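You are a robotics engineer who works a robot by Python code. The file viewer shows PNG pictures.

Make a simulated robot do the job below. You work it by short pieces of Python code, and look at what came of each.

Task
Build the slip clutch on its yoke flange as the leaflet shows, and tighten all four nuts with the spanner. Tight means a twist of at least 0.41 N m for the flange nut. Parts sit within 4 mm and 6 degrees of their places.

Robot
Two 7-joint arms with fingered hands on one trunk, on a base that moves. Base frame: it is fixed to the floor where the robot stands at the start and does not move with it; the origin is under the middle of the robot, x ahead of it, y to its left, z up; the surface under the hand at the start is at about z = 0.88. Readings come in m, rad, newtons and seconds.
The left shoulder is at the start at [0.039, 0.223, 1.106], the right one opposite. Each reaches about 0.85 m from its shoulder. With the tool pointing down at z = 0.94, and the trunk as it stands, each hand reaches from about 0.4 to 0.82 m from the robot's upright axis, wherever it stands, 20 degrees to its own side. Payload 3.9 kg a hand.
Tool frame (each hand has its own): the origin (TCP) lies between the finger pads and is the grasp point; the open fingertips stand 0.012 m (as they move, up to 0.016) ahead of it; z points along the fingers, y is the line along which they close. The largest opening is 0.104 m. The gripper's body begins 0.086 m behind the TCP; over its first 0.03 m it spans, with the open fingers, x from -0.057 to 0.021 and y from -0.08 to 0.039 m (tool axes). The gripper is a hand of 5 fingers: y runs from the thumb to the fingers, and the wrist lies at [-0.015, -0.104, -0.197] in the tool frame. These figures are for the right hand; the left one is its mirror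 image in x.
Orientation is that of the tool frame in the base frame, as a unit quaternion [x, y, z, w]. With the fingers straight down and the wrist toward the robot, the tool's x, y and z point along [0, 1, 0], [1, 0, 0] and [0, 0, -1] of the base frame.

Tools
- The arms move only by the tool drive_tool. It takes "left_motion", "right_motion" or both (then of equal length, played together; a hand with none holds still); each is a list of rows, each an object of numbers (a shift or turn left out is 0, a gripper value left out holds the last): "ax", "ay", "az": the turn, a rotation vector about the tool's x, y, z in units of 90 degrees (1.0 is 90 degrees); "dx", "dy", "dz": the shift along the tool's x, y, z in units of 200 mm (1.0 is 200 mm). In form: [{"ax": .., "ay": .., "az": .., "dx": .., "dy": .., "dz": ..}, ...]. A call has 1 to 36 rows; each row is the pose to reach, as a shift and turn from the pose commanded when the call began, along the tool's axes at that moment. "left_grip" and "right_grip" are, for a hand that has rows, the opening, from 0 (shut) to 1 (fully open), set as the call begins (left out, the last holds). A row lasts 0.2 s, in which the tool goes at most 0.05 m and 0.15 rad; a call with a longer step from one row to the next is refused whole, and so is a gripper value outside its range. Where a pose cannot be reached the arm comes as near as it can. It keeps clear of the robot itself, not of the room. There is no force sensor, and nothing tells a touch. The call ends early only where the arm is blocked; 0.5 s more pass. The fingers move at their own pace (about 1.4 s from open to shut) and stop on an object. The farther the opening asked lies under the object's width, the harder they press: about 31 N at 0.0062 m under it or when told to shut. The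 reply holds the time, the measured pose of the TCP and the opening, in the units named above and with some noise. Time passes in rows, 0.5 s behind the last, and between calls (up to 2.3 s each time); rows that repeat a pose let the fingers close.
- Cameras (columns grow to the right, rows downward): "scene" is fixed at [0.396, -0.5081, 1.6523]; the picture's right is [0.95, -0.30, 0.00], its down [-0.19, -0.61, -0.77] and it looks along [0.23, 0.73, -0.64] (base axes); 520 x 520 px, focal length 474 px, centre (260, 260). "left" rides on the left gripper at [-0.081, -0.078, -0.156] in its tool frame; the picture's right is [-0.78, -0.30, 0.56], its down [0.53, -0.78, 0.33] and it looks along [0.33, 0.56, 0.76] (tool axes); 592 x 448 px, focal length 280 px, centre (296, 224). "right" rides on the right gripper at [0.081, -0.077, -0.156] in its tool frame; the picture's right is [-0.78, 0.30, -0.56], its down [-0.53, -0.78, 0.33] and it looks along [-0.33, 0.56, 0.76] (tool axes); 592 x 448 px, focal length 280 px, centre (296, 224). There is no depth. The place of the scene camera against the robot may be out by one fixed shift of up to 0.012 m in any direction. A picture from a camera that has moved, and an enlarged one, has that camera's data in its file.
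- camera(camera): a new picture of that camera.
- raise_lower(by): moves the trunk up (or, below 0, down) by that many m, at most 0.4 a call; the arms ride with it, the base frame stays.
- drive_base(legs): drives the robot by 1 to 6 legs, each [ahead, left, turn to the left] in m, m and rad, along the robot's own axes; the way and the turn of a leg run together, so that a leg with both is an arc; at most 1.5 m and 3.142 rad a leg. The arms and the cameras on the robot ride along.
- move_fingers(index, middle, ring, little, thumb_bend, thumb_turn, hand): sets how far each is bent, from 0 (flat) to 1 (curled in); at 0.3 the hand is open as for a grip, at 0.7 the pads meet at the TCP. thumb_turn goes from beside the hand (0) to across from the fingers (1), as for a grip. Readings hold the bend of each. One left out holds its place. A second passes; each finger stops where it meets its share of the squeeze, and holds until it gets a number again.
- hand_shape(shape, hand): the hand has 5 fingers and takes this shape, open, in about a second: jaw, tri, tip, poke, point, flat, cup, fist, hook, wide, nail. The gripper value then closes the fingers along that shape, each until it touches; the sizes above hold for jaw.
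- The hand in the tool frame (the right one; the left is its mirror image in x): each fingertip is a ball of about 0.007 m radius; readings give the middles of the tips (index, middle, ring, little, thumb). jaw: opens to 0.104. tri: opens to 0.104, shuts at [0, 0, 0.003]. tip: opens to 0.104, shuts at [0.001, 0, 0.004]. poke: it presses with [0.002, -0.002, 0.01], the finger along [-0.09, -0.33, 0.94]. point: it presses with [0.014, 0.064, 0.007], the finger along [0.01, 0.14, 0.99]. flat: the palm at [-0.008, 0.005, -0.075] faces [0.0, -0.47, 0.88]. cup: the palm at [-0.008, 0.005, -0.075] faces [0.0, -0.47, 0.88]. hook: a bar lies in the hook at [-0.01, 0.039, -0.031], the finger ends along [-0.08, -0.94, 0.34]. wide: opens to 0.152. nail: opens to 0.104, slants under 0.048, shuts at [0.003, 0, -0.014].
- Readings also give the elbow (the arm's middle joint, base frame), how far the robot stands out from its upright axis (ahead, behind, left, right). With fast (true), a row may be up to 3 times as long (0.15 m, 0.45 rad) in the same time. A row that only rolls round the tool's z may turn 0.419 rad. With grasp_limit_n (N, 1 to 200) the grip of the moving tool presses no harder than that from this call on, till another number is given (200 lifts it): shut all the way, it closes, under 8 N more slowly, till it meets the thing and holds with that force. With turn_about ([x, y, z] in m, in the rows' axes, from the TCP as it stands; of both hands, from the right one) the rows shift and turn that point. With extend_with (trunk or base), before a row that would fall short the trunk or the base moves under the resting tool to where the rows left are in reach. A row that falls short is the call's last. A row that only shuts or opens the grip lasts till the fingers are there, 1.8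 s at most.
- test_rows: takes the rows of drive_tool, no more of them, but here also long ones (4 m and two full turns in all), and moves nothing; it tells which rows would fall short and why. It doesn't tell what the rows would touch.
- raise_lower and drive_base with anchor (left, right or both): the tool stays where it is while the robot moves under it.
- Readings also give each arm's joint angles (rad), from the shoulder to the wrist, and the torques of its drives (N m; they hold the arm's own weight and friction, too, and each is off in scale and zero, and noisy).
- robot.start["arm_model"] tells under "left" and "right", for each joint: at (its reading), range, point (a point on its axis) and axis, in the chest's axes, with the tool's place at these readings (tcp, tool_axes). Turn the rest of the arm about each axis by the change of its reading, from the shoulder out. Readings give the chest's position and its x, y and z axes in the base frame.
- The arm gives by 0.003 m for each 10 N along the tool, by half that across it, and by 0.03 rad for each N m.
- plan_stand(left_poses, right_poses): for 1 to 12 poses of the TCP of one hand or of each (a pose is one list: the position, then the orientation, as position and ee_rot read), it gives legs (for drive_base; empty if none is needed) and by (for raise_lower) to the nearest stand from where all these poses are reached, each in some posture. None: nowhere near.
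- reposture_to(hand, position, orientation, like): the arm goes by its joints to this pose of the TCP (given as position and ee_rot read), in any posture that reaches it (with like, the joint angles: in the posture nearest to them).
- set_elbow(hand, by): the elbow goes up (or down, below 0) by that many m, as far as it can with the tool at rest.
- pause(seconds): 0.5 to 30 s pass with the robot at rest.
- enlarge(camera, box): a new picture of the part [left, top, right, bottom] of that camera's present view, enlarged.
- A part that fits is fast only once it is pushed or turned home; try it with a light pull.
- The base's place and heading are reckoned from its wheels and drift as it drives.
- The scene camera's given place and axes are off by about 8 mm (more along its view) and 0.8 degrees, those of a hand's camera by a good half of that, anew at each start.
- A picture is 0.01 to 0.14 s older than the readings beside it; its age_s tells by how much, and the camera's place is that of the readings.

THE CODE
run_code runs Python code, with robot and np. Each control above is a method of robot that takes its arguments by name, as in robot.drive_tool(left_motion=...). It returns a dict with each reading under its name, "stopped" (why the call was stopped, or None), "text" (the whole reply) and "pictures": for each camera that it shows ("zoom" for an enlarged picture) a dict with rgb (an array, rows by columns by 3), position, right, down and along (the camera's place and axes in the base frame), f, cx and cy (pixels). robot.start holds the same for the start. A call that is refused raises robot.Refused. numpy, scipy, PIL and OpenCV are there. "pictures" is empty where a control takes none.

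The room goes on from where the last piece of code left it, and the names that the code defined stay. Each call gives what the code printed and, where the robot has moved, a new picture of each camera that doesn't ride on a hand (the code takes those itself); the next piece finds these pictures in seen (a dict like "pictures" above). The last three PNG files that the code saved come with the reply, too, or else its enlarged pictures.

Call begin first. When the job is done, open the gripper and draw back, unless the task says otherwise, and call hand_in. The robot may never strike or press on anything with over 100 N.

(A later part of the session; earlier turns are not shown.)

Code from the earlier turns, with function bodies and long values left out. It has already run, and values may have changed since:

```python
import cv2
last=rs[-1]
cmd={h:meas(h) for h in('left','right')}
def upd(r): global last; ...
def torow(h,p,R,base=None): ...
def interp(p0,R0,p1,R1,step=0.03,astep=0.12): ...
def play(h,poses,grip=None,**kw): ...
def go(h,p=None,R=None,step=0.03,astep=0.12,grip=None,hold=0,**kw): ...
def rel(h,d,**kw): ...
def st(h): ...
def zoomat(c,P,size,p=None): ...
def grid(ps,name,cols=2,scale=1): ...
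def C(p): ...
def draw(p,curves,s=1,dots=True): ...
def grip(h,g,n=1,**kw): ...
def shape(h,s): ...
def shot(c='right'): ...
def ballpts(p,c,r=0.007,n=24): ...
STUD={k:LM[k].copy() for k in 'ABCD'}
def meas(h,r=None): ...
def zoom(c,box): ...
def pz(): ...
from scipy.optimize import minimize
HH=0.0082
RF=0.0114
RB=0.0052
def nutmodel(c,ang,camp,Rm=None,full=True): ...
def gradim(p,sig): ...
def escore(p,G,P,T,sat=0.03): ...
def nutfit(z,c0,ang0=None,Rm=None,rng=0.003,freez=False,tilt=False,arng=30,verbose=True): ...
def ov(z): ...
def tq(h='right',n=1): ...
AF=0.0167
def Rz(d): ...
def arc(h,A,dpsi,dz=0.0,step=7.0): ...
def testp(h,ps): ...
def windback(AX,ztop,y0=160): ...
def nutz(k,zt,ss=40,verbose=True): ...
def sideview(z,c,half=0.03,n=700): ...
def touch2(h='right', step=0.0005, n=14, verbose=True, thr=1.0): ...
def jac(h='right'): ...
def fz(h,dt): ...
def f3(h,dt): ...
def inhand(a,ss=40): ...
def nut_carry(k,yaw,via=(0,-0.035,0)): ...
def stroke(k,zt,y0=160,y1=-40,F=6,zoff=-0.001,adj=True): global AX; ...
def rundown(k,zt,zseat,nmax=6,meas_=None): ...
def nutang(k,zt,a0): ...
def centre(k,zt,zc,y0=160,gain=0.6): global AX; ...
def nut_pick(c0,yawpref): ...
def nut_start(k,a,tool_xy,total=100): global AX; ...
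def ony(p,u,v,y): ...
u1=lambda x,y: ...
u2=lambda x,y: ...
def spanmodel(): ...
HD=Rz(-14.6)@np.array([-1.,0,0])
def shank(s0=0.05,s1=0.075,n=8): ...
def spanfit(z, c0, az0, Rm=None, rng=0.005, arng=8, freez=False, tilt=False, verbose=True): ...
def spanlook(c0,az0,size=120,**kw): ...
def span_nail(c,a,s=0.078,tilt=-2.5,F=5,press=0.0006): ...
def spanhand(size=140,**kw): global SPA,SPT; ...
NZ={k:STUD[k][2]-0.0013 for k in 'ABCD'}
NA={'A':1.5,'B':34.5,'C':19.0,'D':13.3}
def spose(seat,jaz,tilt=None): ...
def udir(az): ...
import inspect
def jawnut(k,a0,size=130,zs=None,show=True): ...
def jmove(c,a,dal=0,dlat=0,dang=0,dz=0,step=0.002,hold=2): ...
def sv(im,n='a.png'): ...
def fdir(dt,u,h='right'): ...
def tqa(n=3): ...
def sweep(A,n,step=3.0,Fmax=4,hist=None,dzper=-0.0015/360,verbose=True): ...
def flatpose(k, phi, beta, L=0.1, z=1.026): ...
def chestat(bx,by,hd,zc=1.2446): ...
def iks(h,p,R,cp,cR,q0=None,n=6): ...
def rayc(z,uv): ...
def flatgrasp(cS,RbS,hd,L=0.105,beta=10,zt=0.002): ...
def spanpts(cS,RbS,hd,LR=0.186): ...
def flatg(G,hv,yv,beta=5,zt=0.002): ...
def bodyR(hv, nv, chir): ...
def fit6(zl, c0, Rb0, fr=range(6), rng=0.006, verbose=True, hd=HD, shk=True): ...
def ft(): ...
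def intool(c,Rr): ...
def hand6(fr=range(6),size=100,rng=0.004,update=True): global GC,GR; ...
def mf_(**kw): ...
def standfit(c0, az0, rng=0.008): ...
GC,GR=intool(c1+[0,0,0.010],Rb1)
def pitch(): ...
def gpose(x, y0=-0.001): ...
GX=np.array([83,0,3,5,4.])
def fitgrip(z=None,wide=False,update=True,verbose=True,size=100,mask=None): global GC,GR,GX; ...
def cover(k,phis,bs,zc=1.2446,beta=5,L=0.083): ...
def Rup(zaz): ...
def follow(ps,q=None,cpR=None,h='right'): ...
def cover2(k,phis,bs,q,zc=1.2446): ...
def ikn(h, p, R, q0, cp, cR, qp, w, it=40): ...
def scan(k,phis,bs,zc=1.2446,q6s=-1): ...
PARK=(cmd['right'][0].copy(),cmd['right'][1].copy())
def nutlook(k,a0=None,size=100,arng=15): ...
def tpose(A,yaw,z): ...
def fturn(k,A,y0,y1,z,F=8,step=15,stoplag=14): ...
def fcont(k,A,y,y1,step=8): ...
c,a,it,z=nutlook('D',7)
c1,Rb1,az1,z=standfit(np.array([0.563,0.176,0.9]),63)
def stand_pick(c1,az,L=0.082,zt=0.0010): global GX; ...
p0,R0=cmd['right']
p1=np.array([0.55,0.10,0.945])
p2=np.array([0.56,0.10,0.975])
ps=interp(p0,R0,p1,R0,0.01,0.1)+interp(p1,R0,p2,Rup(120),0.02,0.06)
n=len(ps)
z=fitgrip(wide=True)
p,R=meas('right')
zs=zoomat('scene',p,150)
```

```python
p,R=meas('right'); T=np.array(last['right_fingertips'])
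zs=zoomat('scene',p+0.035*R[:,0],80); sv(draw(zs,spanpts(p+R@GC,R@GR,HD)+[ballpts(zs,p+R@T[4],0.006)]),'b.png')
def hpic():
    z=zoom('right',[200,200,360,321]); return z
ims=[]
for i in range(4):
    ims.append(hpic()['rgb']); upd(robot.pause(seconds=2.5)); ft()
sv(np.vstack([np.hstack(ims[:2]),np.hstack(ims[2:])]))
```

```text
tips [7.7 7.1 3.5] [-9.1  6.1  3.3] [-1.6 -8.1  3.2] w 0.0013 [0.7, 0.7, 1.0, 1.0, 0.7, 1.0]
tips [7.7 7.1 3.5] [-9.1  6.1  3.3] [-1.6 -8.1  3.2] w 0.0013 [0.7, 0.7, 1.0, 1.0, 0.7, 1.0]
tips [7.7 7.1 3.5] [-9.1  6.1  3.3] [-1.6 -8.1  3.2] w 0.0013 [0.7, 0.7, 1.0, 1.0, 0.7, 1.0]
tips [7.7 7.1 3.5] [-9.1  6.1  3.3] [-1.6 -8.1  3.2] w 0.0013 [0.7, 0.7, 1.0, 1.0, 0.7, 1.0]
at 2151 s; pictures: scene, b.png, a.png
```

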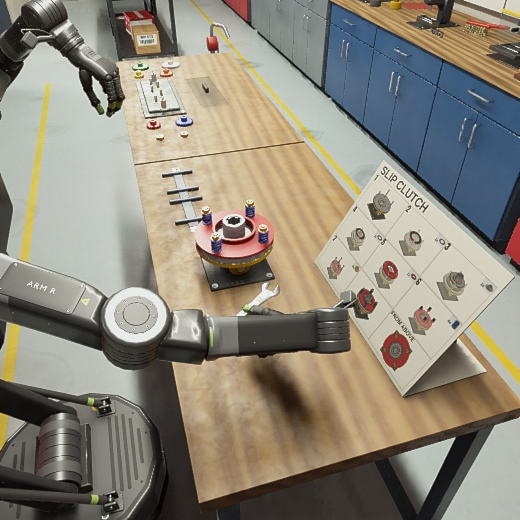

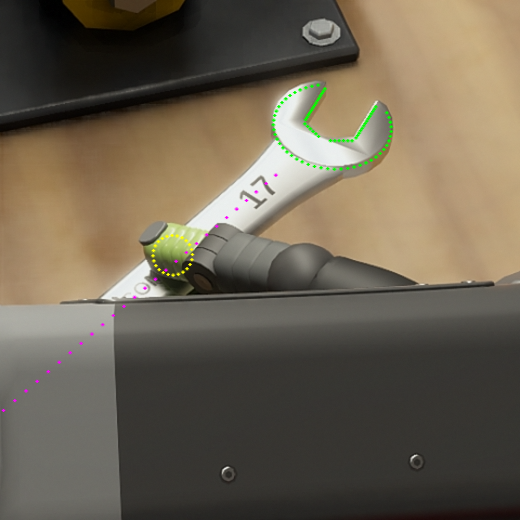

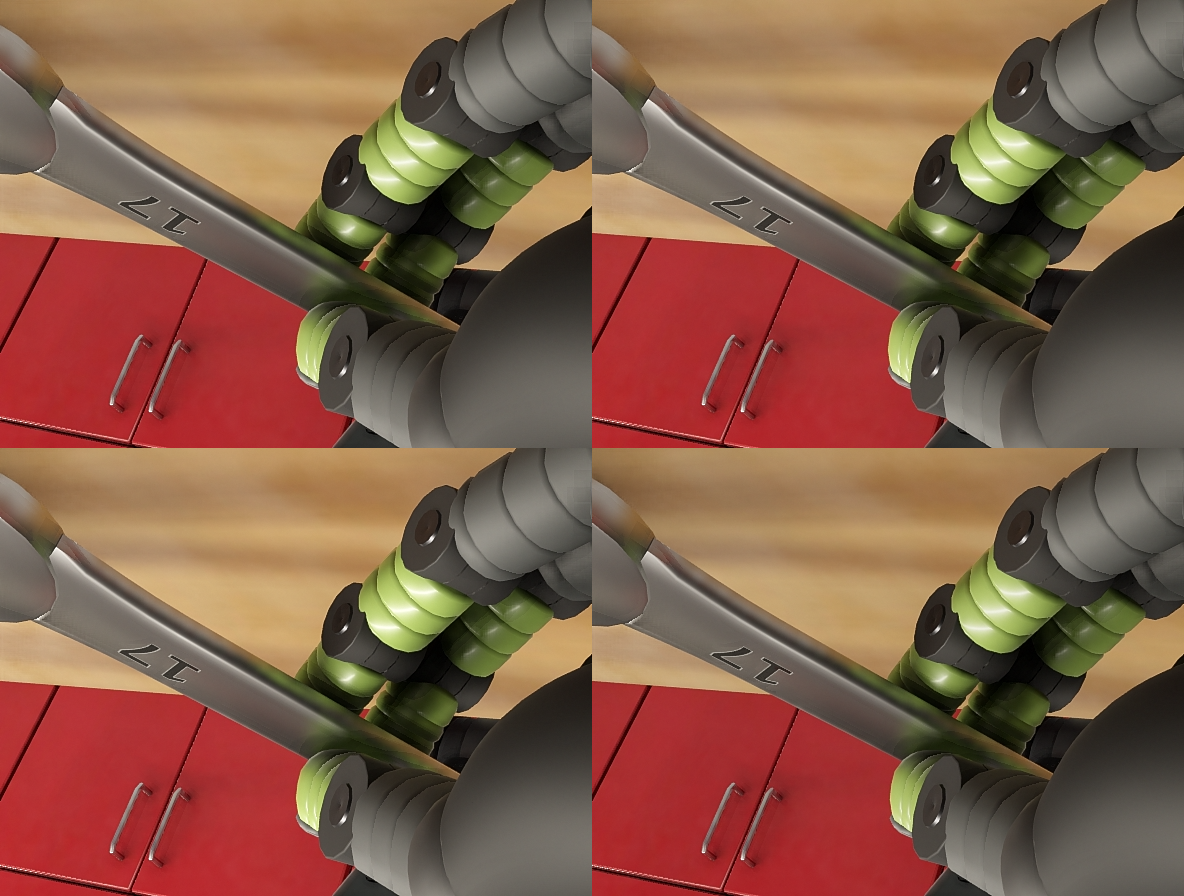

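```python
src=inspect.getsource(fitgrip).replace("-0.002*(x[1]/2)**2","-0.01*((x[1]-1.0)/2)**2"); exec(src)
GX[1]=1; z=fitgrip(wide=True)
def jpose(seat,jaz):
    R=Rz(jaz)@GR.T; return np.array(seat)-R@GC,R
def jseat(k,jaz,back=0.0,z=1.0295): return np.r_[STUD[k][:2],z]-back*udir(jaz)
def plan_stroke(k,j0,j1,back=0.03,up=0.03):
    a=jpose(jseat(k,j0,back,1.0295+up),j0); b=jpose(jseat(k,j0,back),j0)
    return [a,b,jpose(jseat(k,j0),j0)]+[jpose(jseat(k,j),j) for j in np.linspace(j0,j1,9)[1:]]+[jpose(jseat(k,j1,back),j1)]
def rowtest(ps,h='right'):
    r=robot.test_rows(**{h+'_motion':[torow(h,*q) for q in ps]}); return r['text'][:700]
for j0,j1 in ((66,0),(6,-60)):
    ps=plan_stroke('D',j0,j1); print(j0,rowtest(ps)); print([ (q.round(1).tolist(),ok) for q,ok in follow(ps)][1::3])
```

```text
grip L,depth,pitch,beta,roll [79.2  0.5  1.2  6.3  4.1] seat [78.7 -5.6  8.9] score 0.72
66 every row is in reach
right fingertips at the last pose, as now bent (base frame): [[0.449, 0.321, 1.018], [0.433, 0.328, 1.018], [0.394, 0.269, 1.034], [0.381, 0.27, 1.037], [0.441, 0.325, 1.033]]
[([1.2, 0.6, -1.2, 1.2, 2.1, -1.8, 1.4], True), ([1.1, 0.7, -1.2, 1.5, 2.1, -1.5, 1.8], True), ([1.0, 0.9, -1.2, 1.9, 1.9, -1.0, 2.3], True), ([0.6, 0.7, -0.7, 2.2, 1.1, -1.2, 3.0], True)]
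6 right hand would fall short: row 8, 9, 10, 11, 12 (row 8: the arm would meet the robot's body; short by 0.005 m and 0.07 rad; another posture of the arm reaches the last pose; with extend_with the robot looks for a place from which the rows are in reach)
right fingertips at the last pose, as now bent (base frame): [[0.514, 0.397, 1.018], [0.513, 0.414, 1.018], [0.442, 0.419, 1.034], [0.436, 0.43, 1.037], [0.514, 0.406, 1.033]]
[([0.7, 0.8, -0.9, 2.2, 1.3, -1.0, 3.0], True), ([0.3, 0.3, -0.5, 2.2, 0.7, -1.5, 3.0], True), ([0.1, -0.2, -0.5, 2.2, -0.0, -1.6, 3.0], True), ([0.0, -0.4, -0.5, 2.1, -0.4, -1.4, 3.0], False)]
at 2151 s; pictures: scene, 3351_zoom.png
```

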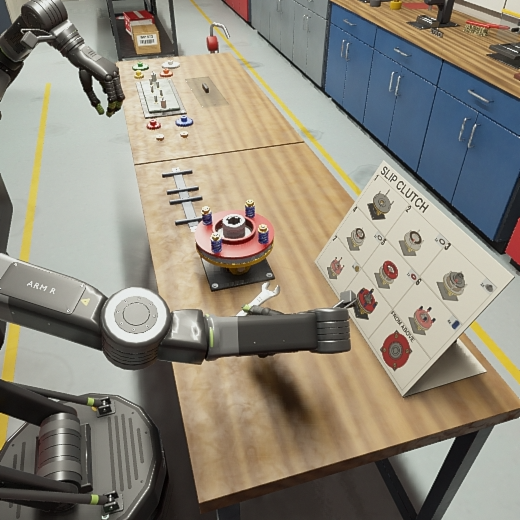

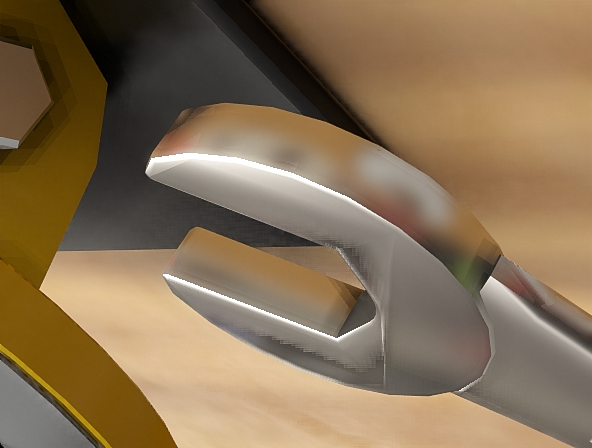

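```python
def relj(k,scene=True,wide=False,name='a.png',a0=None,size=None,verbose=True):
    p,R=meas('right'); N=np.r_[STUD[k][:2],NZ[k]]; c0=p+R@GC; dist=np.linalg.norm(c0-N)
    size=size or (100 if dist<0.015 else 125)
    z=zoomat('right',(c0+N)/2,size); fitgrip(z,wide=wide,verbose=verbose); o1=z['ov']; cw=p+R@GC; Rj=R@GR; ja=np.degrees(np.arctan2(Rj[1,0],Rj[0,0]))
    nw,an,_=nutfit(z,N,NA[k] if a0 is None else a0,rng=0.0054,arng=7.5,verbose=False); ims=[draw(z,[o1,z['ov']])]
    u,v=udir(ja),udir(ja+90); d=nw-cw
    if verbose: print(f' wrist: along {d@u*1000:.1f} lat {d@v*1000:.1f} jaw top rel nut top {-d[2]*1000:.1f} | jaw az {ja:.1f} nut {an%60:.1f} dang {(an-ja+30)%60-30:.1f} normal',Rj[:,2].round(3),'nut',nw.round(4))
    if scene:
        zs=zoomat('scene',(c0+N)/2,44); cs,as_,_=spanfit(zs,cw+N-nw,ja,rng=0.0064,arng=0,verbose=False); o1=zs['ov']
        ns,ans,_=nutfit(zs,N,an,rng=0.0048,arng=0,verbose=False); ims.append(cv2.resize(draw(zs,[o1,zs['ov']]),(448,448)))
        A=np.zeros((3,3)); b=np.zeros(3); rays=[]
        for cp_,cj,nn,w in ((C(z)['position'],cw,nw,4.),(C(zs)['position'],cs,ns,1.)):
            dv=(cj-cp_)/np.linalg.norm(cj-cp_); M=w*(np.eye(3)-np.outer(dv,dv)); A+=M; b+=M@(cj-nn); rays.append((dv,cj-nn))
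        d=-np.linalg.solve(A,b); dv,o=rays[1]; miss=np.linalg.norm((np.eye(3)-np.outer(dv,dv))@(-d-o))
        if verbose: print(f' both : along {d@u*1000:.1f} lat {d@v*1000:.1f} jaw top rel nut top {-d[2]*1000:.1f} | scene jaw az {as_:.1f} nut {ans%60:.1f} miss {miss*1000:.1f} ray angle {np.degrees(np.arccos(rays[0][0]@rays[1][0])):.0f}')
    if name: sv(np.hstack(ims),name)
    return d@u*1000,d@v*1000,-d[2]*1000,ja,an
rel('right',[0,0,0.08],step=0.015)
k='D'; j0=66.0
go('right',*jpose(jseat(k,j0,0.03,1.06),j0),step=0.015,astep=0.06,hold=1)
go('right',*jpose(jseat(k,j0,0.03,1.031),j0),step=0.006,hold=3); st('right'); ft()
m=relj(k,wide=True)
```

```text
right p [0.4846 0.21   1.0255] err mm [ 0.6  0.2 -1.5] deg [-0.05  0.19 -0.28] w 0.0013 q [ 1.22  0.61 -1.22  1.2   2.09 -1.78  1.42] t 2156.6
tips [7.7 7.1 3.5] [-9.1  6.1  3.3] [-1.6 -8.1  3.2] w 0.0013 [0.7, 0.7, 1.0, 1.0, 0.7, 1.0]
grip L,depth,pitch,beta,roll [81.6  1.8  1.1  4.7  4.4] seat [81.2 -5.6  8.3] score 0.71
 wrist: along 27.2 lat -0.9 jaw top rel nut top 0.1 | jaw az 64.2 nut 6.5 dang 2.3 normal [ 0.006 -0.003  1.   ] nut [0.5488 0.2975 1.0292]
 both : along 28.1 lat 1.9 jaw top rel nut top 1.4 | scene jaw az 61.0 nut 5.4 miss 0.4 ray angle 48
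at 2157 s; pictures: scene, a.png
```

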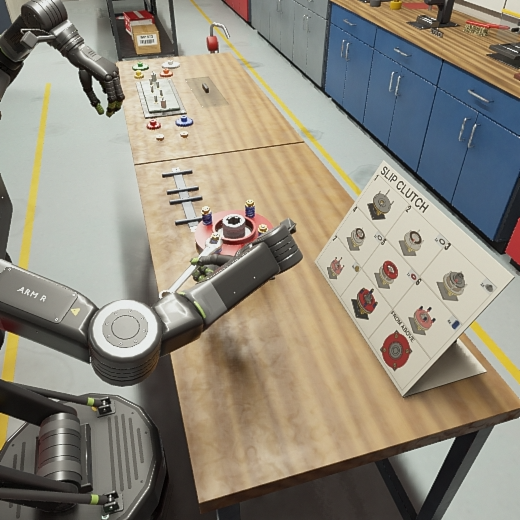

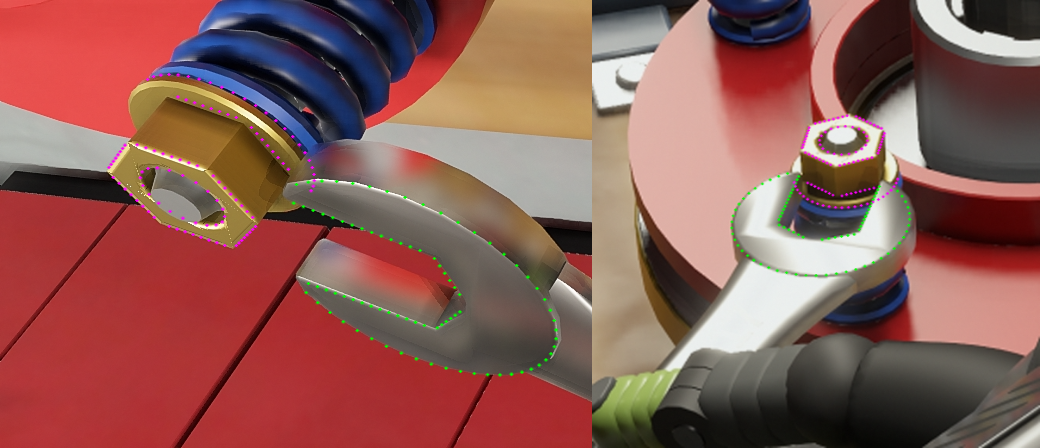

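```python
def jm(ja,dal=0,dlat=0,dang=0,dz=0,step=0.002,hold=2):
    p0,R0=cmd['right']; s=p0+R0@GC
    s2=s+udir(ja)*dal/1000+udir(ja+90)*dlat/1000+[0,0,dz/1000]; R=Rz(dang)@R0
    return go('right',s2-R@GC,R,step=step,astep=0.04,hold=hold)
# aim: the nut on the new jaw axis
def jto(m,along,dang=0,ztop=0.3,**kw):
    al,lat,dz,ja,an=m; t=np.radians(dang)
    return jm(ja,al-along*np.cos(t),lat-along*np.sin(t),dang,ztop-dz,**kw)
jto(m,20,3.0); st('right'); m=relj(k)
```

```text
right p [0.492  0.2154 1.0247] err mm [ 1.8  0.5 -1.2] deg [-0.16  0.35 -0.16] w 0.0013 q [ 1.25  0.55 -1.26  1.11  2.09 -1.82  1.36] t 2158.2
grip L,depth,pitch,beta,roll [80.3  1.6  1.2  5.2  4.6] seat [79.9 -5.6  8.7] score 0.7
 wrist: along 19.6 lat -3.1 jaw top rel nut top -1.0 | jaw az 67.8 nut 7.5 dang -0.3 normal [ 0.013 -0.003  1.   ] nut [0.5491 0.2978 1.0292]
 both : along 20.5 lat -0.1 jaw top rel nut top 0.6 | scene jaw az 66.1 nut 7.0 miss 0.1 ray angle 51
at 2158 s; pictures: scene, a.png
```

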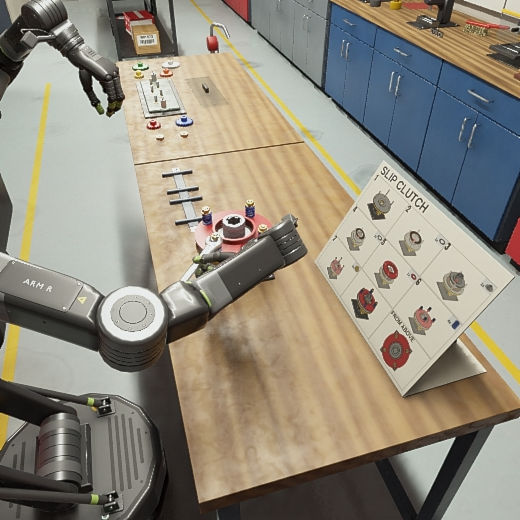

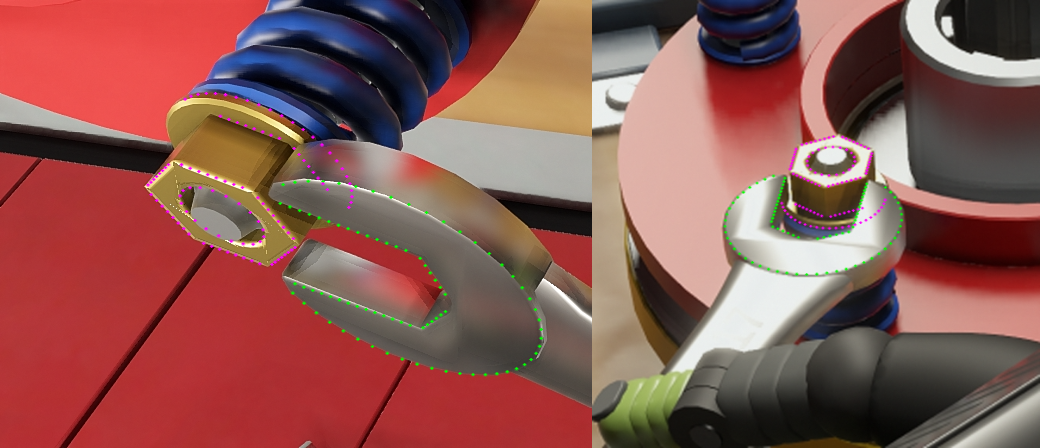

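```python
print(HH,AF,RF,RB); HH=0.0079
t0=tq(); jto(m,11,0,ztop=0.2); print(f3('right',tq()-t0).round(1)); ft(); m=relj(k,name='b.png')
```

```text
0.0082 0.0167 0.0114 0.0052
[-0.1 -0.5  0.2]
tips [7.7 7.1 3.5] [-9.1  6.1  3.3] [-1.6 -8.1  3.2] w 0.0013 [0.7, 0.7, 1.0, 1.0, 0.7, 1.0]
grip L,depth,pitch,beta,roll [79.6  1.9  2.3  5.4  4.9] seat [79.1 -7.1  9.2] score 0.65
 wrist: along 11.7 lat -3.6 jaw top rel nut top 0.2 | jaw az 68.4 nut 6.8 dang -1.5 normal [ 0.003 -0.019  1.   ] nut [0.5474 0.2994 1.0292]
 both : along 12.7 lat -0.5 jaw top rel nut top 1.9 | scene jaw az 66.0 nut 6.6 miss 0.0 ray angle 52
at 2160 s; pictures: scene, b.png
```

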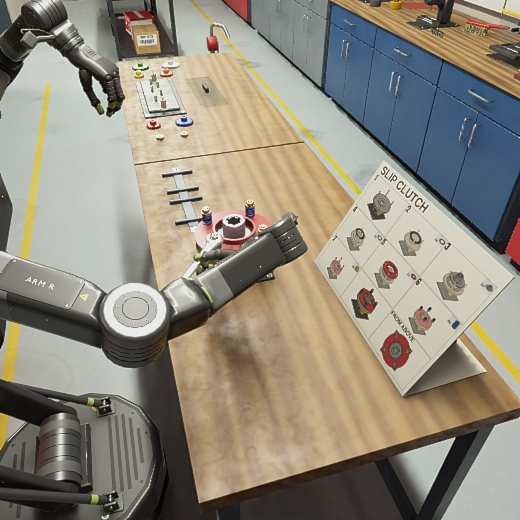

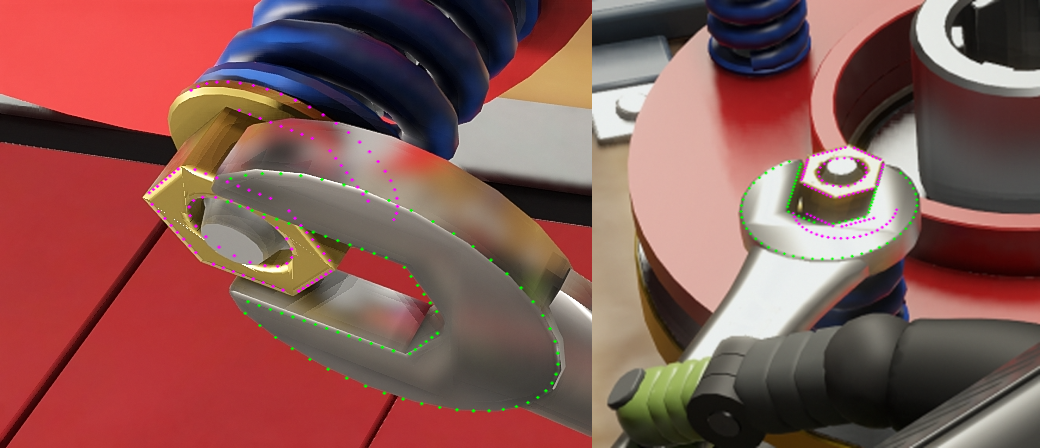

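```python
jto(m,6,0,ztop=-0.3); print(f3('right',tq()-t0).round(1)); ft(); m=relj(k,name='b.png')
jto(m,0.7,0,ztop=-0.5); print(f3('right',tq()-t0).round(1)); ft(); m=relj(k)
```

```text
[-0.4 -0.4  0. ]
tips [7.7 7.1 3.5] [-7.8  6.8  3.4] [-1.6 -8.1  3.2] w 0.0007 [0.7, 0.69, 1.0, 1.0, 0.7, 1.0]
grip L,depth,pitch,beta,roll [80.8  1.3  1.9  4.9  4.2] seat [80.4 -6.7  8. ] score 0.58
 wrist: along 4.3 lat -2.1 jaw top rel nut top -2.2 | jaw az 67.6 nut 7.0 dang -0.6 normal [ 0.    -0.009  1.   ] nut [0.5485 0.2982 1.0292]
 both : along 5.0 lat 0.2 jaw top rel nut top -1.0 | scene jaw az 66.3 nut 8.3 miss 0.0 ray angle 52
[-0.9 -1.8  0.1]
tips [7.7 7.1 3.5] [-7.8  6.8  3.4] [-1.6 -8.1  3.2] w 0.0006 [0.7, 0.69, 1.0, 1.0, 0.7, 1.0]
grip L,depth,pitch,beta,roll [78.6  1.8  1.4  4.6  4.7] seat [78.2 -6.   7.9] score 0.71
 wrist: along 0.3 lat -3.8 jaw top rel nut top -2.5 | jaw az 67.5 nut 7.0 dang -0.5 normal [ 0.008 -0.008  1.   ] nut [0.5486 0.2969 1.0292]
 both : along 1.5 lat 0.0 jaw top rel nut top -0.5 | scene jaw az 67.6 nut 6.4 miss 0.2 ray angle 52
at 2162 s; pictures: scene, b.png, a.png
```

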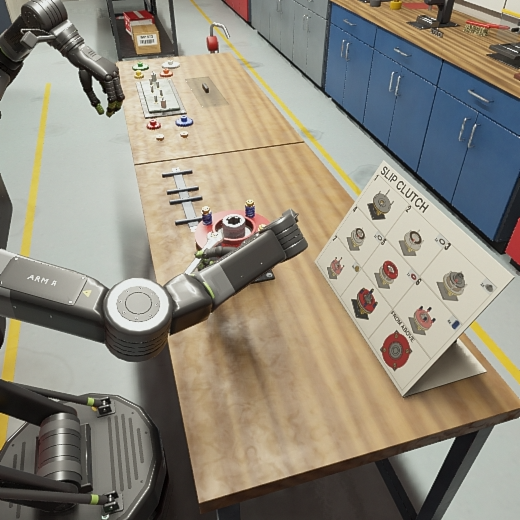

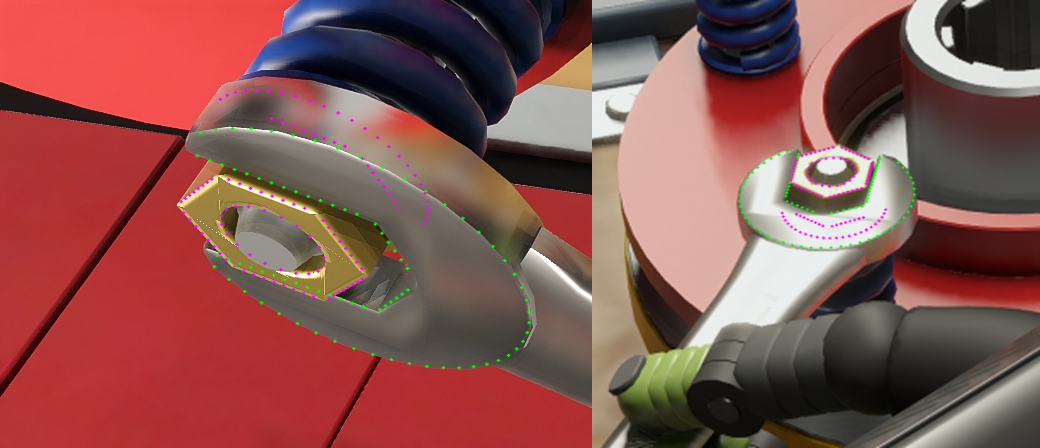

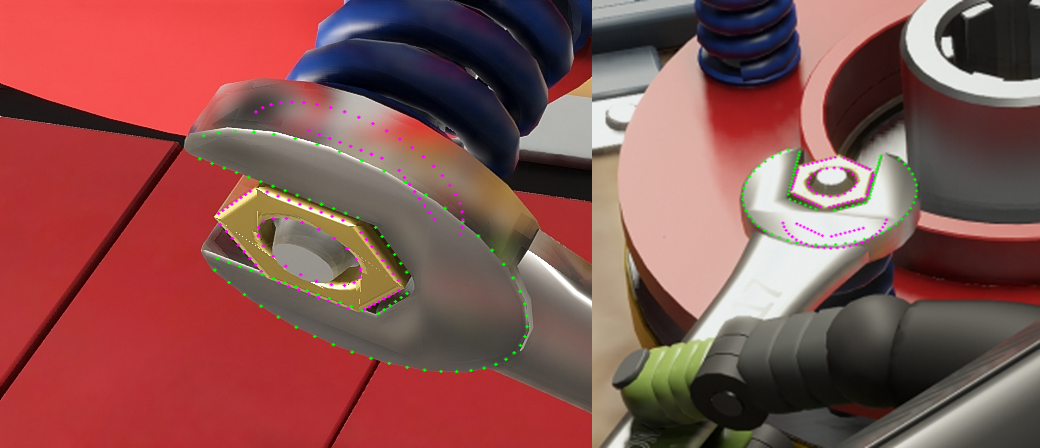

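```python
def jaz_now(): Rj=cmd['right'][1]@GR; return np.degrees(np.arctan2(Rj[1,0],Rj[0,0]))
def tang(A):
    p,R=meas('right'); d=p[:2]-np.array(A[:2]); phi=np.degrees(np.arctan2(d[1],d[0])); return phi,udir(phi-90),np.linalg.norm(d)
def nutangw(k,a0):
    p,R=meas('right'); c0=p+R@GC; z=zoomat('right',c0,70); cam_=C(z); cp=cam_['position']; px=cam_['f']/np.linalg.norm(cp-c0)/1000
    G=gradim(z,max(1,0.3*px)); g=np.arange(-4,4.1,0.5); c0=c0+[0,0,0.0005]; u=R[:,0]; v=R[:,2]
    f=lambda x,G:-escore(cam_,G,*nutmodel(c0+(u*x[0]+v*x[1]*1.5)/1000,x[2]*10,cp,full=False))
    x=np.array(min([(f([a,b,a0/10],G),a,b,a0/10) for a in g for b in g])[1:])
    for G in (G,gradim(z,max(0.8,0.12*px))):
        s=minimize(f,x,args=(G,),method='Nelder-Mead',options=dict(initial_simplex=np.vstack([x,x+np.eye(3)*0.3]),xatol=0.02,fatol=1e-4)); x=s.x
    z['ov']=nutmodel(c0+(u*x[0]+v*x[1]*1.5)/1000,x[2]*10,cp,full=False)[0]; return x[2]*10,z,-s.fun
def sweep2(k,A,n,step=2.5,Fmax=7,ref=None,look=1):
    ref=tq() if ref is None else ref; log_=[]; ims=[]
    for i in range(n):
        ps=arc('right',A,-step,-0.0015/360*step); r=play('right',ps+[ps[-1]]); phi,u,L=tang(A); F,sg=fdir(tq()-ref,u)
        s=''
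        if look and (i%look==look-1 or F>Fmax):
            a,z,sc=nutangw(k,NA[k]-step*look*0.8); NA[k]=a; ims.append(ov(z)); s=f'nut {a:.1f} ({sc:.2f})'
        print(f'jaz {jaz_now():.1f} F {F:.1f}+-{sg:.1f} L {L*1000:.0f}',s,'f3',f3('right',tq()-ref).round(1),tq()); log_.append((jaz_now(),F,tq()))
        if F>Fmax or r.get('stopped'): break
    if ims: grid(ims[-6:],'a.png',3,0.7)
    return log_
GC=np.array([0.0797,-0.0063,0.0084]); jm(67,dal=-0.5)
A_=cmd['right'][0]+cmd['right'][1]@GC+0.001*udir(67); print(A_); NA['D']=6.8
play('right',arc('right',A_,-1.0)); ref=tqa(3); print(ref)
lg=sweep2('D',A_,8,ref=ref); ft()
```

```text
[0.5453 0.2995 1.0284]
[17.8033  1.9033  6.61    0.9633  1.4    -0.1633  0.17  ]
jaz 63.9 F 3.0+-0.3 L 81 nut 5.9 (0.72) f3 [ 3.  -0.2  0.1] [16.33  2.17  6.4   1.86  1.6  -0.65  0.09]
jaz 61.4 F 3.7+-0.3 L 80 nut 3.5 (0.75) f3 [ 3.6 -0.4  0.1] [15.65  1.9   6.4   1.91  1.68 -0.73  0.06]
jaz 58.9 F 3.2+-0.3 L 82 nut 1.8 (0.80) f3 [ 1.9 -1.9 -0.6] [16.16  1.55  7.03  2.    1.82 -0.25  0.11]
jaz 56.4 F 2.3+-0.3 L 81 nut -0.2 (0.72) f3 [ 1.3 -2.7  0.1] [15.55  1.5   7.21  2.12  1.72 -0.04  0.15]
jaz 53.9 F 2.6+-0.3 L 82 nut -2.3 (0.62) f3 [ 1.5 -2.9  0.2] [15.22  1.93  6.93  2.26  1.75 -0.07  0.15]
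jaz 51.4 F 2.5+-0.3 L 81 nut -4.9 (0.78) f3 [ 0.5 -4.2  0.1] [15.37  0.61  7.26  1.88  1.8   0.26  0.17]
jaz 48.9 F 3.2+-0.3 L 81 nut -7.2 (0.77) f3 [ 1.9 -2.9  0.1] [14.45  1.94  7.22  2.65  1.76 -0.14  0.1 ]
jaz 46.4 F 2.6+-0.3 L 80 nut -9.3 (0.73) f3 [ 0.1 -4.5  0.1] [14.62  1.73  7.45  2.37  1.8   0.34  0.21]
tips [7.9 6.7 3.4] [-9.3  7.3  3.6] [-0.4 -8.3  2.9] w 0.0026 [0.7, 0.7, 1.0, 1.0, 0.69, 1.0]
at 2170 s; pictures: scene, a.png
```

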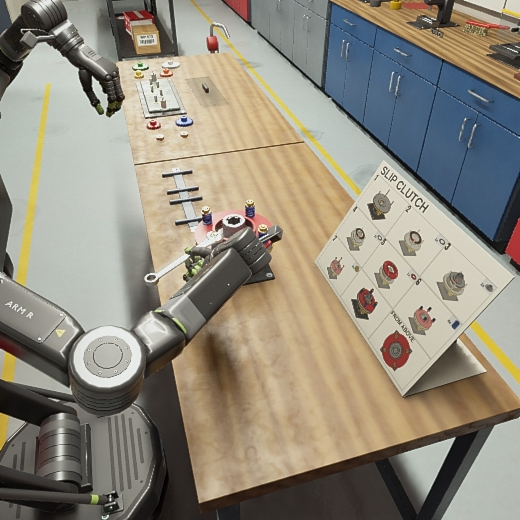

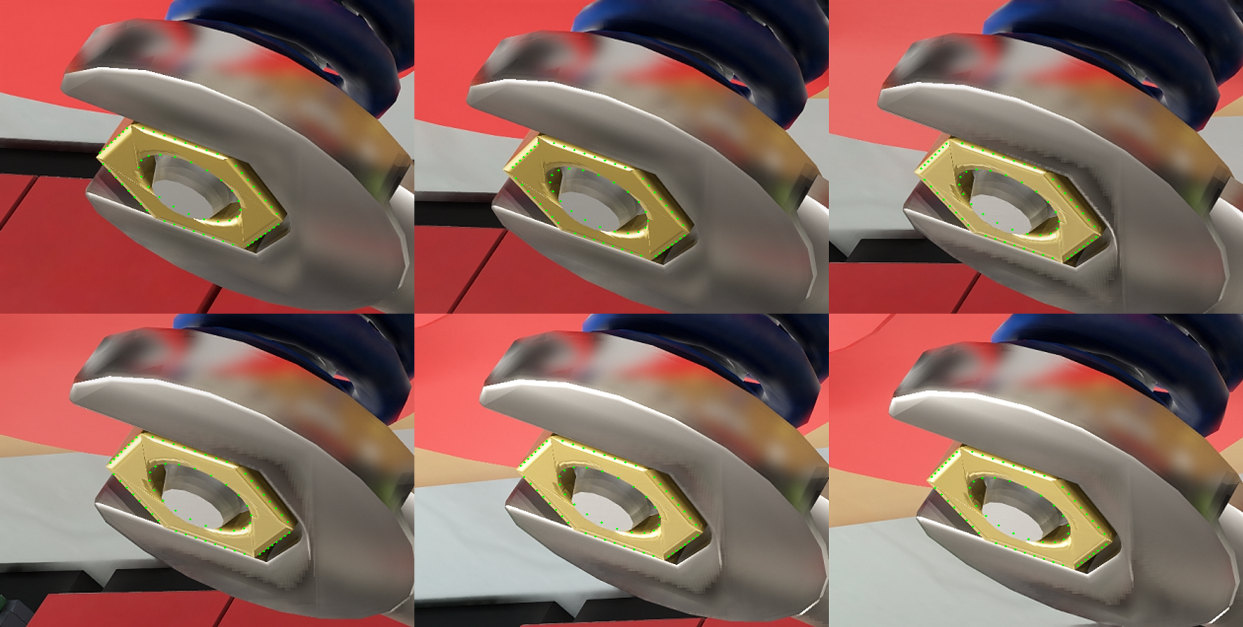

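```python
ref2=np.mean([l[2] for l in lg[-3:]],0)
lg+=sweep2('D',A_,8,ref=ref2,Fmax=4.5); ft()
m=relj('D',name='b.png')
```

```text
jaz 43.9 F -0.5+-0.3 L 80 nut -11.8 (0.80) f3 [-0.9 -1.1  0.3] [14.44  1.78  7.5   2.47  1.73  0.46  0.18]
jaz 41.4 F -0.7+-0.3 L 81 nut -14.4 (0.79) f3 [-1.1 -1.7  0.9] [14.07  1.69  7.31  2.46  1.66  0.51  0.2 ]
jaz 38.9 F -0.8+-0.3 L 81 nut -16.1 (0.74) f3 [-1.2 -1.5  1. ] [13.52  1.65  7.63  2.57  1.6   0.48  0.19]
jaz 36.4 F -0.7+-0.3 L 81 nut -18.8 (0.76) f3 [-1.5 -1.8  0.8] [13.62  1.5   7.68  2.36  1.63  0.57  0.16]
jaz 33.9 F 0.5+-0.3 L 82 nut -21.5 (0.73) f3 [-1.1 -2.9  0.8] [13.74  1.85  7.19  2.63  1.79  0.61  0.15]
jaz 31.4 F -0.7+-0.4 L 80 nut -23.7 (0.75) f3 [-2.  -3.2  1.8] [12.94  1.7   7.32  2.42  1.55  0.68  0.18]
jaz 28.9 F -1.3+-0.4 L 80 nut -26.0 (0.73) f3 [-3.7 -3.7  1.6] [12.95  2.    7.83  2.03  1.46  1.01  0.24]
jaz 26.4 F -2.1+-0.4 L 81 nut -28.3 (0.77) f3 [-4.1 -4.5  3.1] [12.51  1.81  7.37  1.93  1.23  0.98  0.19]
tips [7.9 6.7 3.4] [-9.3  7.3  3.6] [-0.4 -8.3  2.9] w 0.0025 [0.7, 0.7, 1.0, 1.0, 0.69, 1.0]
grip L,depth,pitch,beta,roll [81.   0.7  1.8  7.6  4.2] seat [80.1 -6.5 11.1] score 0.74
 wrist: along 0.5 lat -2.2 jaw top rel nut top -1.4 | jaw az 29.6 nut 31.3 dang 1.7 normal [-0.007 -0.008  1.   ] nut [0.5475 0.2971 1.0292]
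 both : along 1.0 lat -1.1 jaw top rel nut top -0.9 | scene jaw az 29.8 nut 33.0 miss 0.2 ray angle 19
at 2174 s; pictures: scene, a.png, b.png
```

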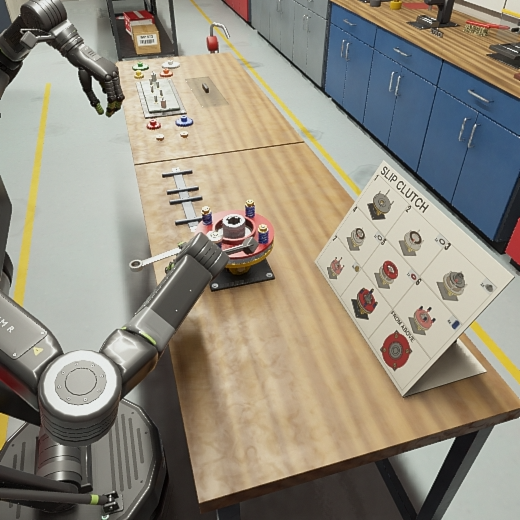

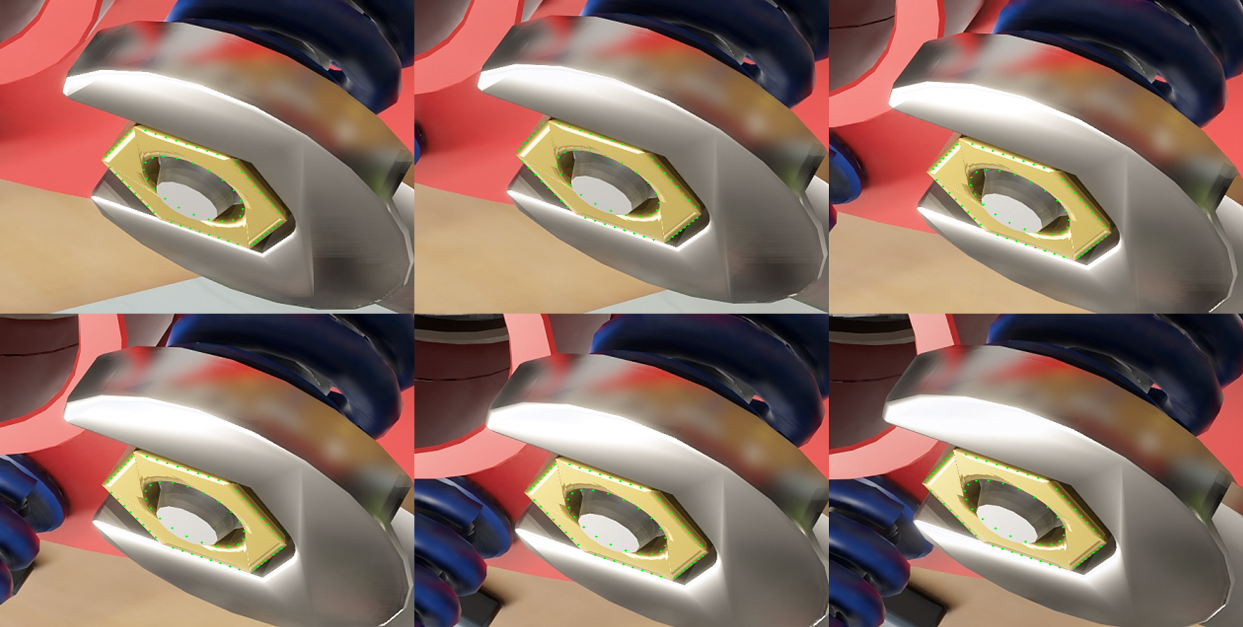

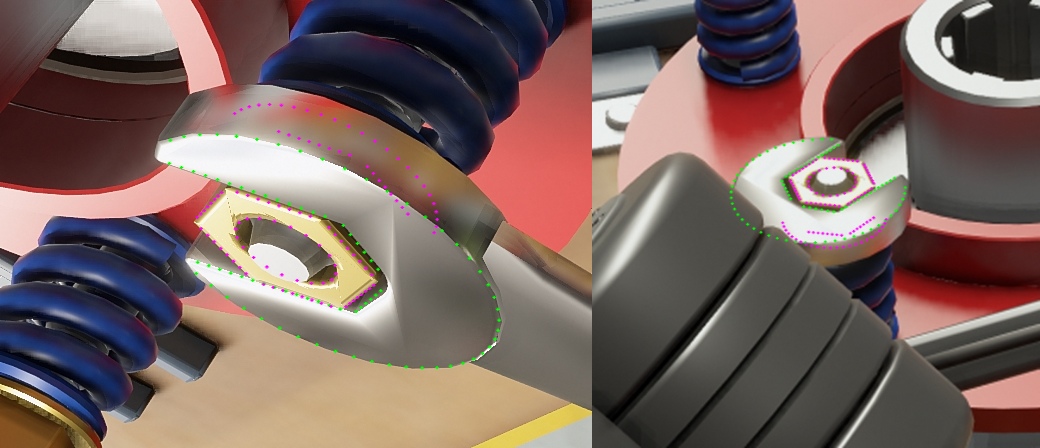

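```python
TL=[]
def upd(r):
    global last
    if 't' in r:
        last=r; TL.append((r['t'],np.array(r['right_joint angles']),np.array(r['right_joint torques']),np.array(r['chest axes'])))
    if r.get('stopped'): print('STOPPED:',r['stopped'])
    return r
def probe(k,A,back=5,fw=8,step=1.0,Fmax=8,nav=2):
    ps=arc('right',A,back,0,step=2); play('right',ps+[ps[-1]]); tb=tqa(2); Ts=[]
    for i in range(fw):
        ps=arc('right',A,-step); play('right',ps+[ps[-1]]); Ts.append(tqa(nav)); phi,u,L=tang(A); F,sg=fdir(Ts[-1]-Ts[0],u); a,z,sc=nutangw(k,NA[k]); NA[k]=a
        print(f'jaz {jaz_now():.1f} F {F:.1f} nut {a:.1f}',Ts[-1].round(2))
        if F>Fmax: break
    print('reverse-friction offset',round(fdir(tb-Ts[0],u)[0],1))
probe('D',A_,back=5,fw=9)
```

```text
jaz 33.3 F 0.0 nut -27.6 [13.74  3.    7.94  0.89  1.12  0.78  0.18]
jaz 32.3 F 0.0 nut -27.7 [13.71  2.96  8.16  1.16  1.06  1.    0.24]
jaz 31.3 F 1.0 nut -28.0 [13.7   2.64  7.95  1.54  1.15  1.    0.23]
jaz 30.3 F 2.4 nut -28.5 [13.16  1.54  7.85  1.64  1.27  1.15  0.22]
jaz 29.3 F 2.9 nut -29.0 [13.25  1.74  7.86  2.01  1.31  1.14  0.2 ]
jaz 28.3 F 3.0 nut -29.2 [13.3   1.69  7.65  2.14  1.32  1.04  0.18]
jaz 27.3 F 2.5 nut -29.8 [13.06  1.81  7.8   1.99  1.24  1.1   0.2 ]
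jaz 26.3 F 1.7 nut -30.5 [12.98  1.6   7.9   1.54  1.06  1.31  0.25]
jaz 25.3 F 1.5 nut -31.9 [13.08  1.31  7.68  1.6   1.    1.23  0.26]
reverse-friction offset -1.0
at 2186 s; pictures: scene, 3473_zoom.png, 3477_zoom.png, 3481_zoom.png
```

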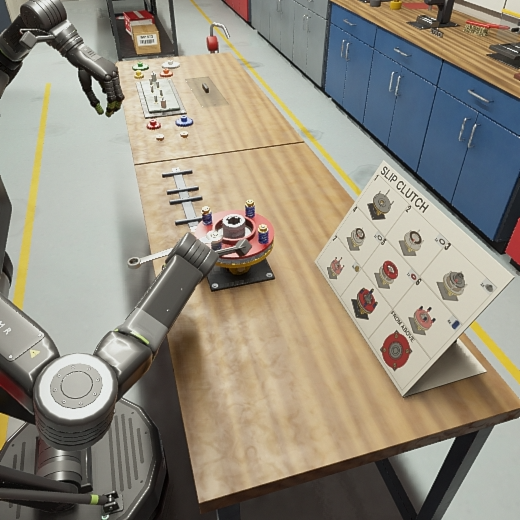

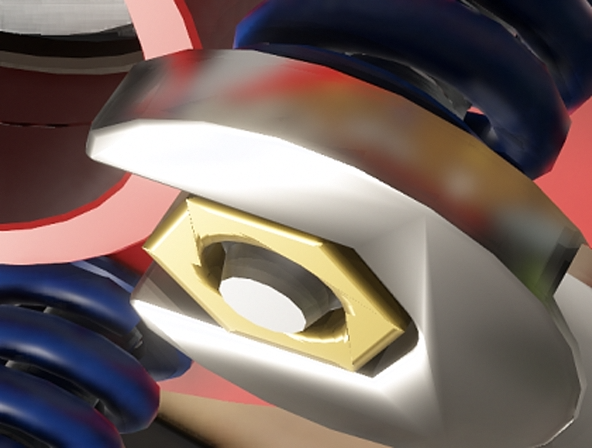

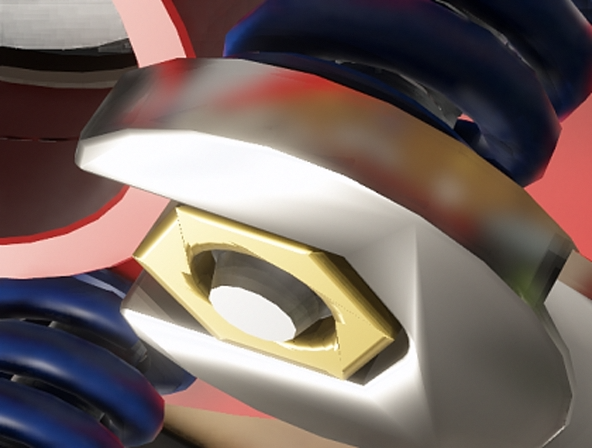

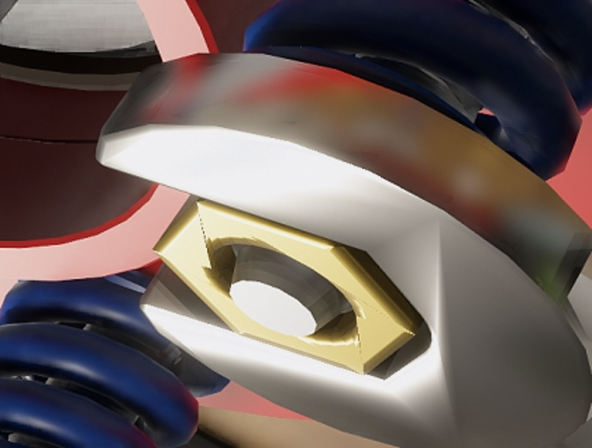

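```python
ref2=tqa(2); n0=len(TL)
lg2=sweep2('D',A_,8,ref=ref2,Fmax=4.5); ft(); st('right')
m=relj('D',name='b.png')
```

```text
jaz 22.8 F 0.4+-0.4 L 81 nut -34.7 (0.71) f3 [-0.4 -1.6  0.9] [12.88  1.05  7.6   2.04  0.98  1.26  0.24]
jaz 20.3 F 0.1+-0.4 L 81 nut -37.6 (0.76) f3 [-1.6 -1.3  0.4] [12.95  1.94  7.96  1.71  0.86  1.51  0.26]
jaz 17.8 F -0.4+-0.4 L 80 nut -40.7 (0.76) f3 [-2.4 -1.4  0.9] [13.15  2.02  7.93  1.45  0.68  1.54  0.25]
jaz 15.3 F -0.1+-0.4 L 82 nut -41.7 (0.73) f3 [-2.7 -2.6  1.7] [12.78  1.19  7.81  1.67  0.63  1.47  0.26]
jaz 12.8 F -0.3+-0.4 L 81 nut -44.0 (0.74) f3 [-4.  -2.8  1.7] [12.16  2.08  8.04  1.35  0.43  1.63  0.24]
jaz 10.3 F -0.1+-0.4 L 81 nut -45.7 (0.75) f3 [-4.6 -3.7  2.4] [12.86  1.96  7.52  1.09  0.42  1.59  0.27]
jaz 7.8 F 0.4+-0.4 L 80 nut -47.8 (0.74) f3 [-5.4 -4.5  2.6] [11.88  1.24  7.96  1.38  0.24  1.59  0.25]
jaz 5.3 F 0.4+-0.4 L 82 nut -50.7 (0.75) f3 [-4.7 -3.6  1.9] [12.15  1.04  7.88  1.77  0.23  1.5   0.22]
tips [7.9 6.7 3.4] [-9.1  7.8  4. ] [ 0.4 -8.3  3. ] w 0.0009 [0.7, 0.7, 1.0, 1.0, 0.7, 1.0]
right p [0.4644 0.3107 1.0223] err mm [-1.  -3.6 -1.2] deg [-0.31  0.17  0.14] w 0.0009 q [ 0.98  0.87 -1.21  2.13  1.32 -0.83  3.  ] t 2191.0
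grip L,depth,pitch,beta,roll [81.6  1.1  3.3  7.6  4.8] seat [80.6 -8.7 11.6] score 0.75
 wrist: along 1.8 lat 0.0 jaw top rel nut top -0.3 | jaw az 5.7 nut 9.0 dang 3.4 normal [-0.034 -0.003  0.999] nut [0.547  0.2993 1.0292]
 both : along 1.6 lat -0.6 jaw top rel nut top -0.6 | scene jaw az 9.0 nut 9.2 miss 0.1 ray angle 11
at 2191 s; pictures: scene, a.png, b.png
```

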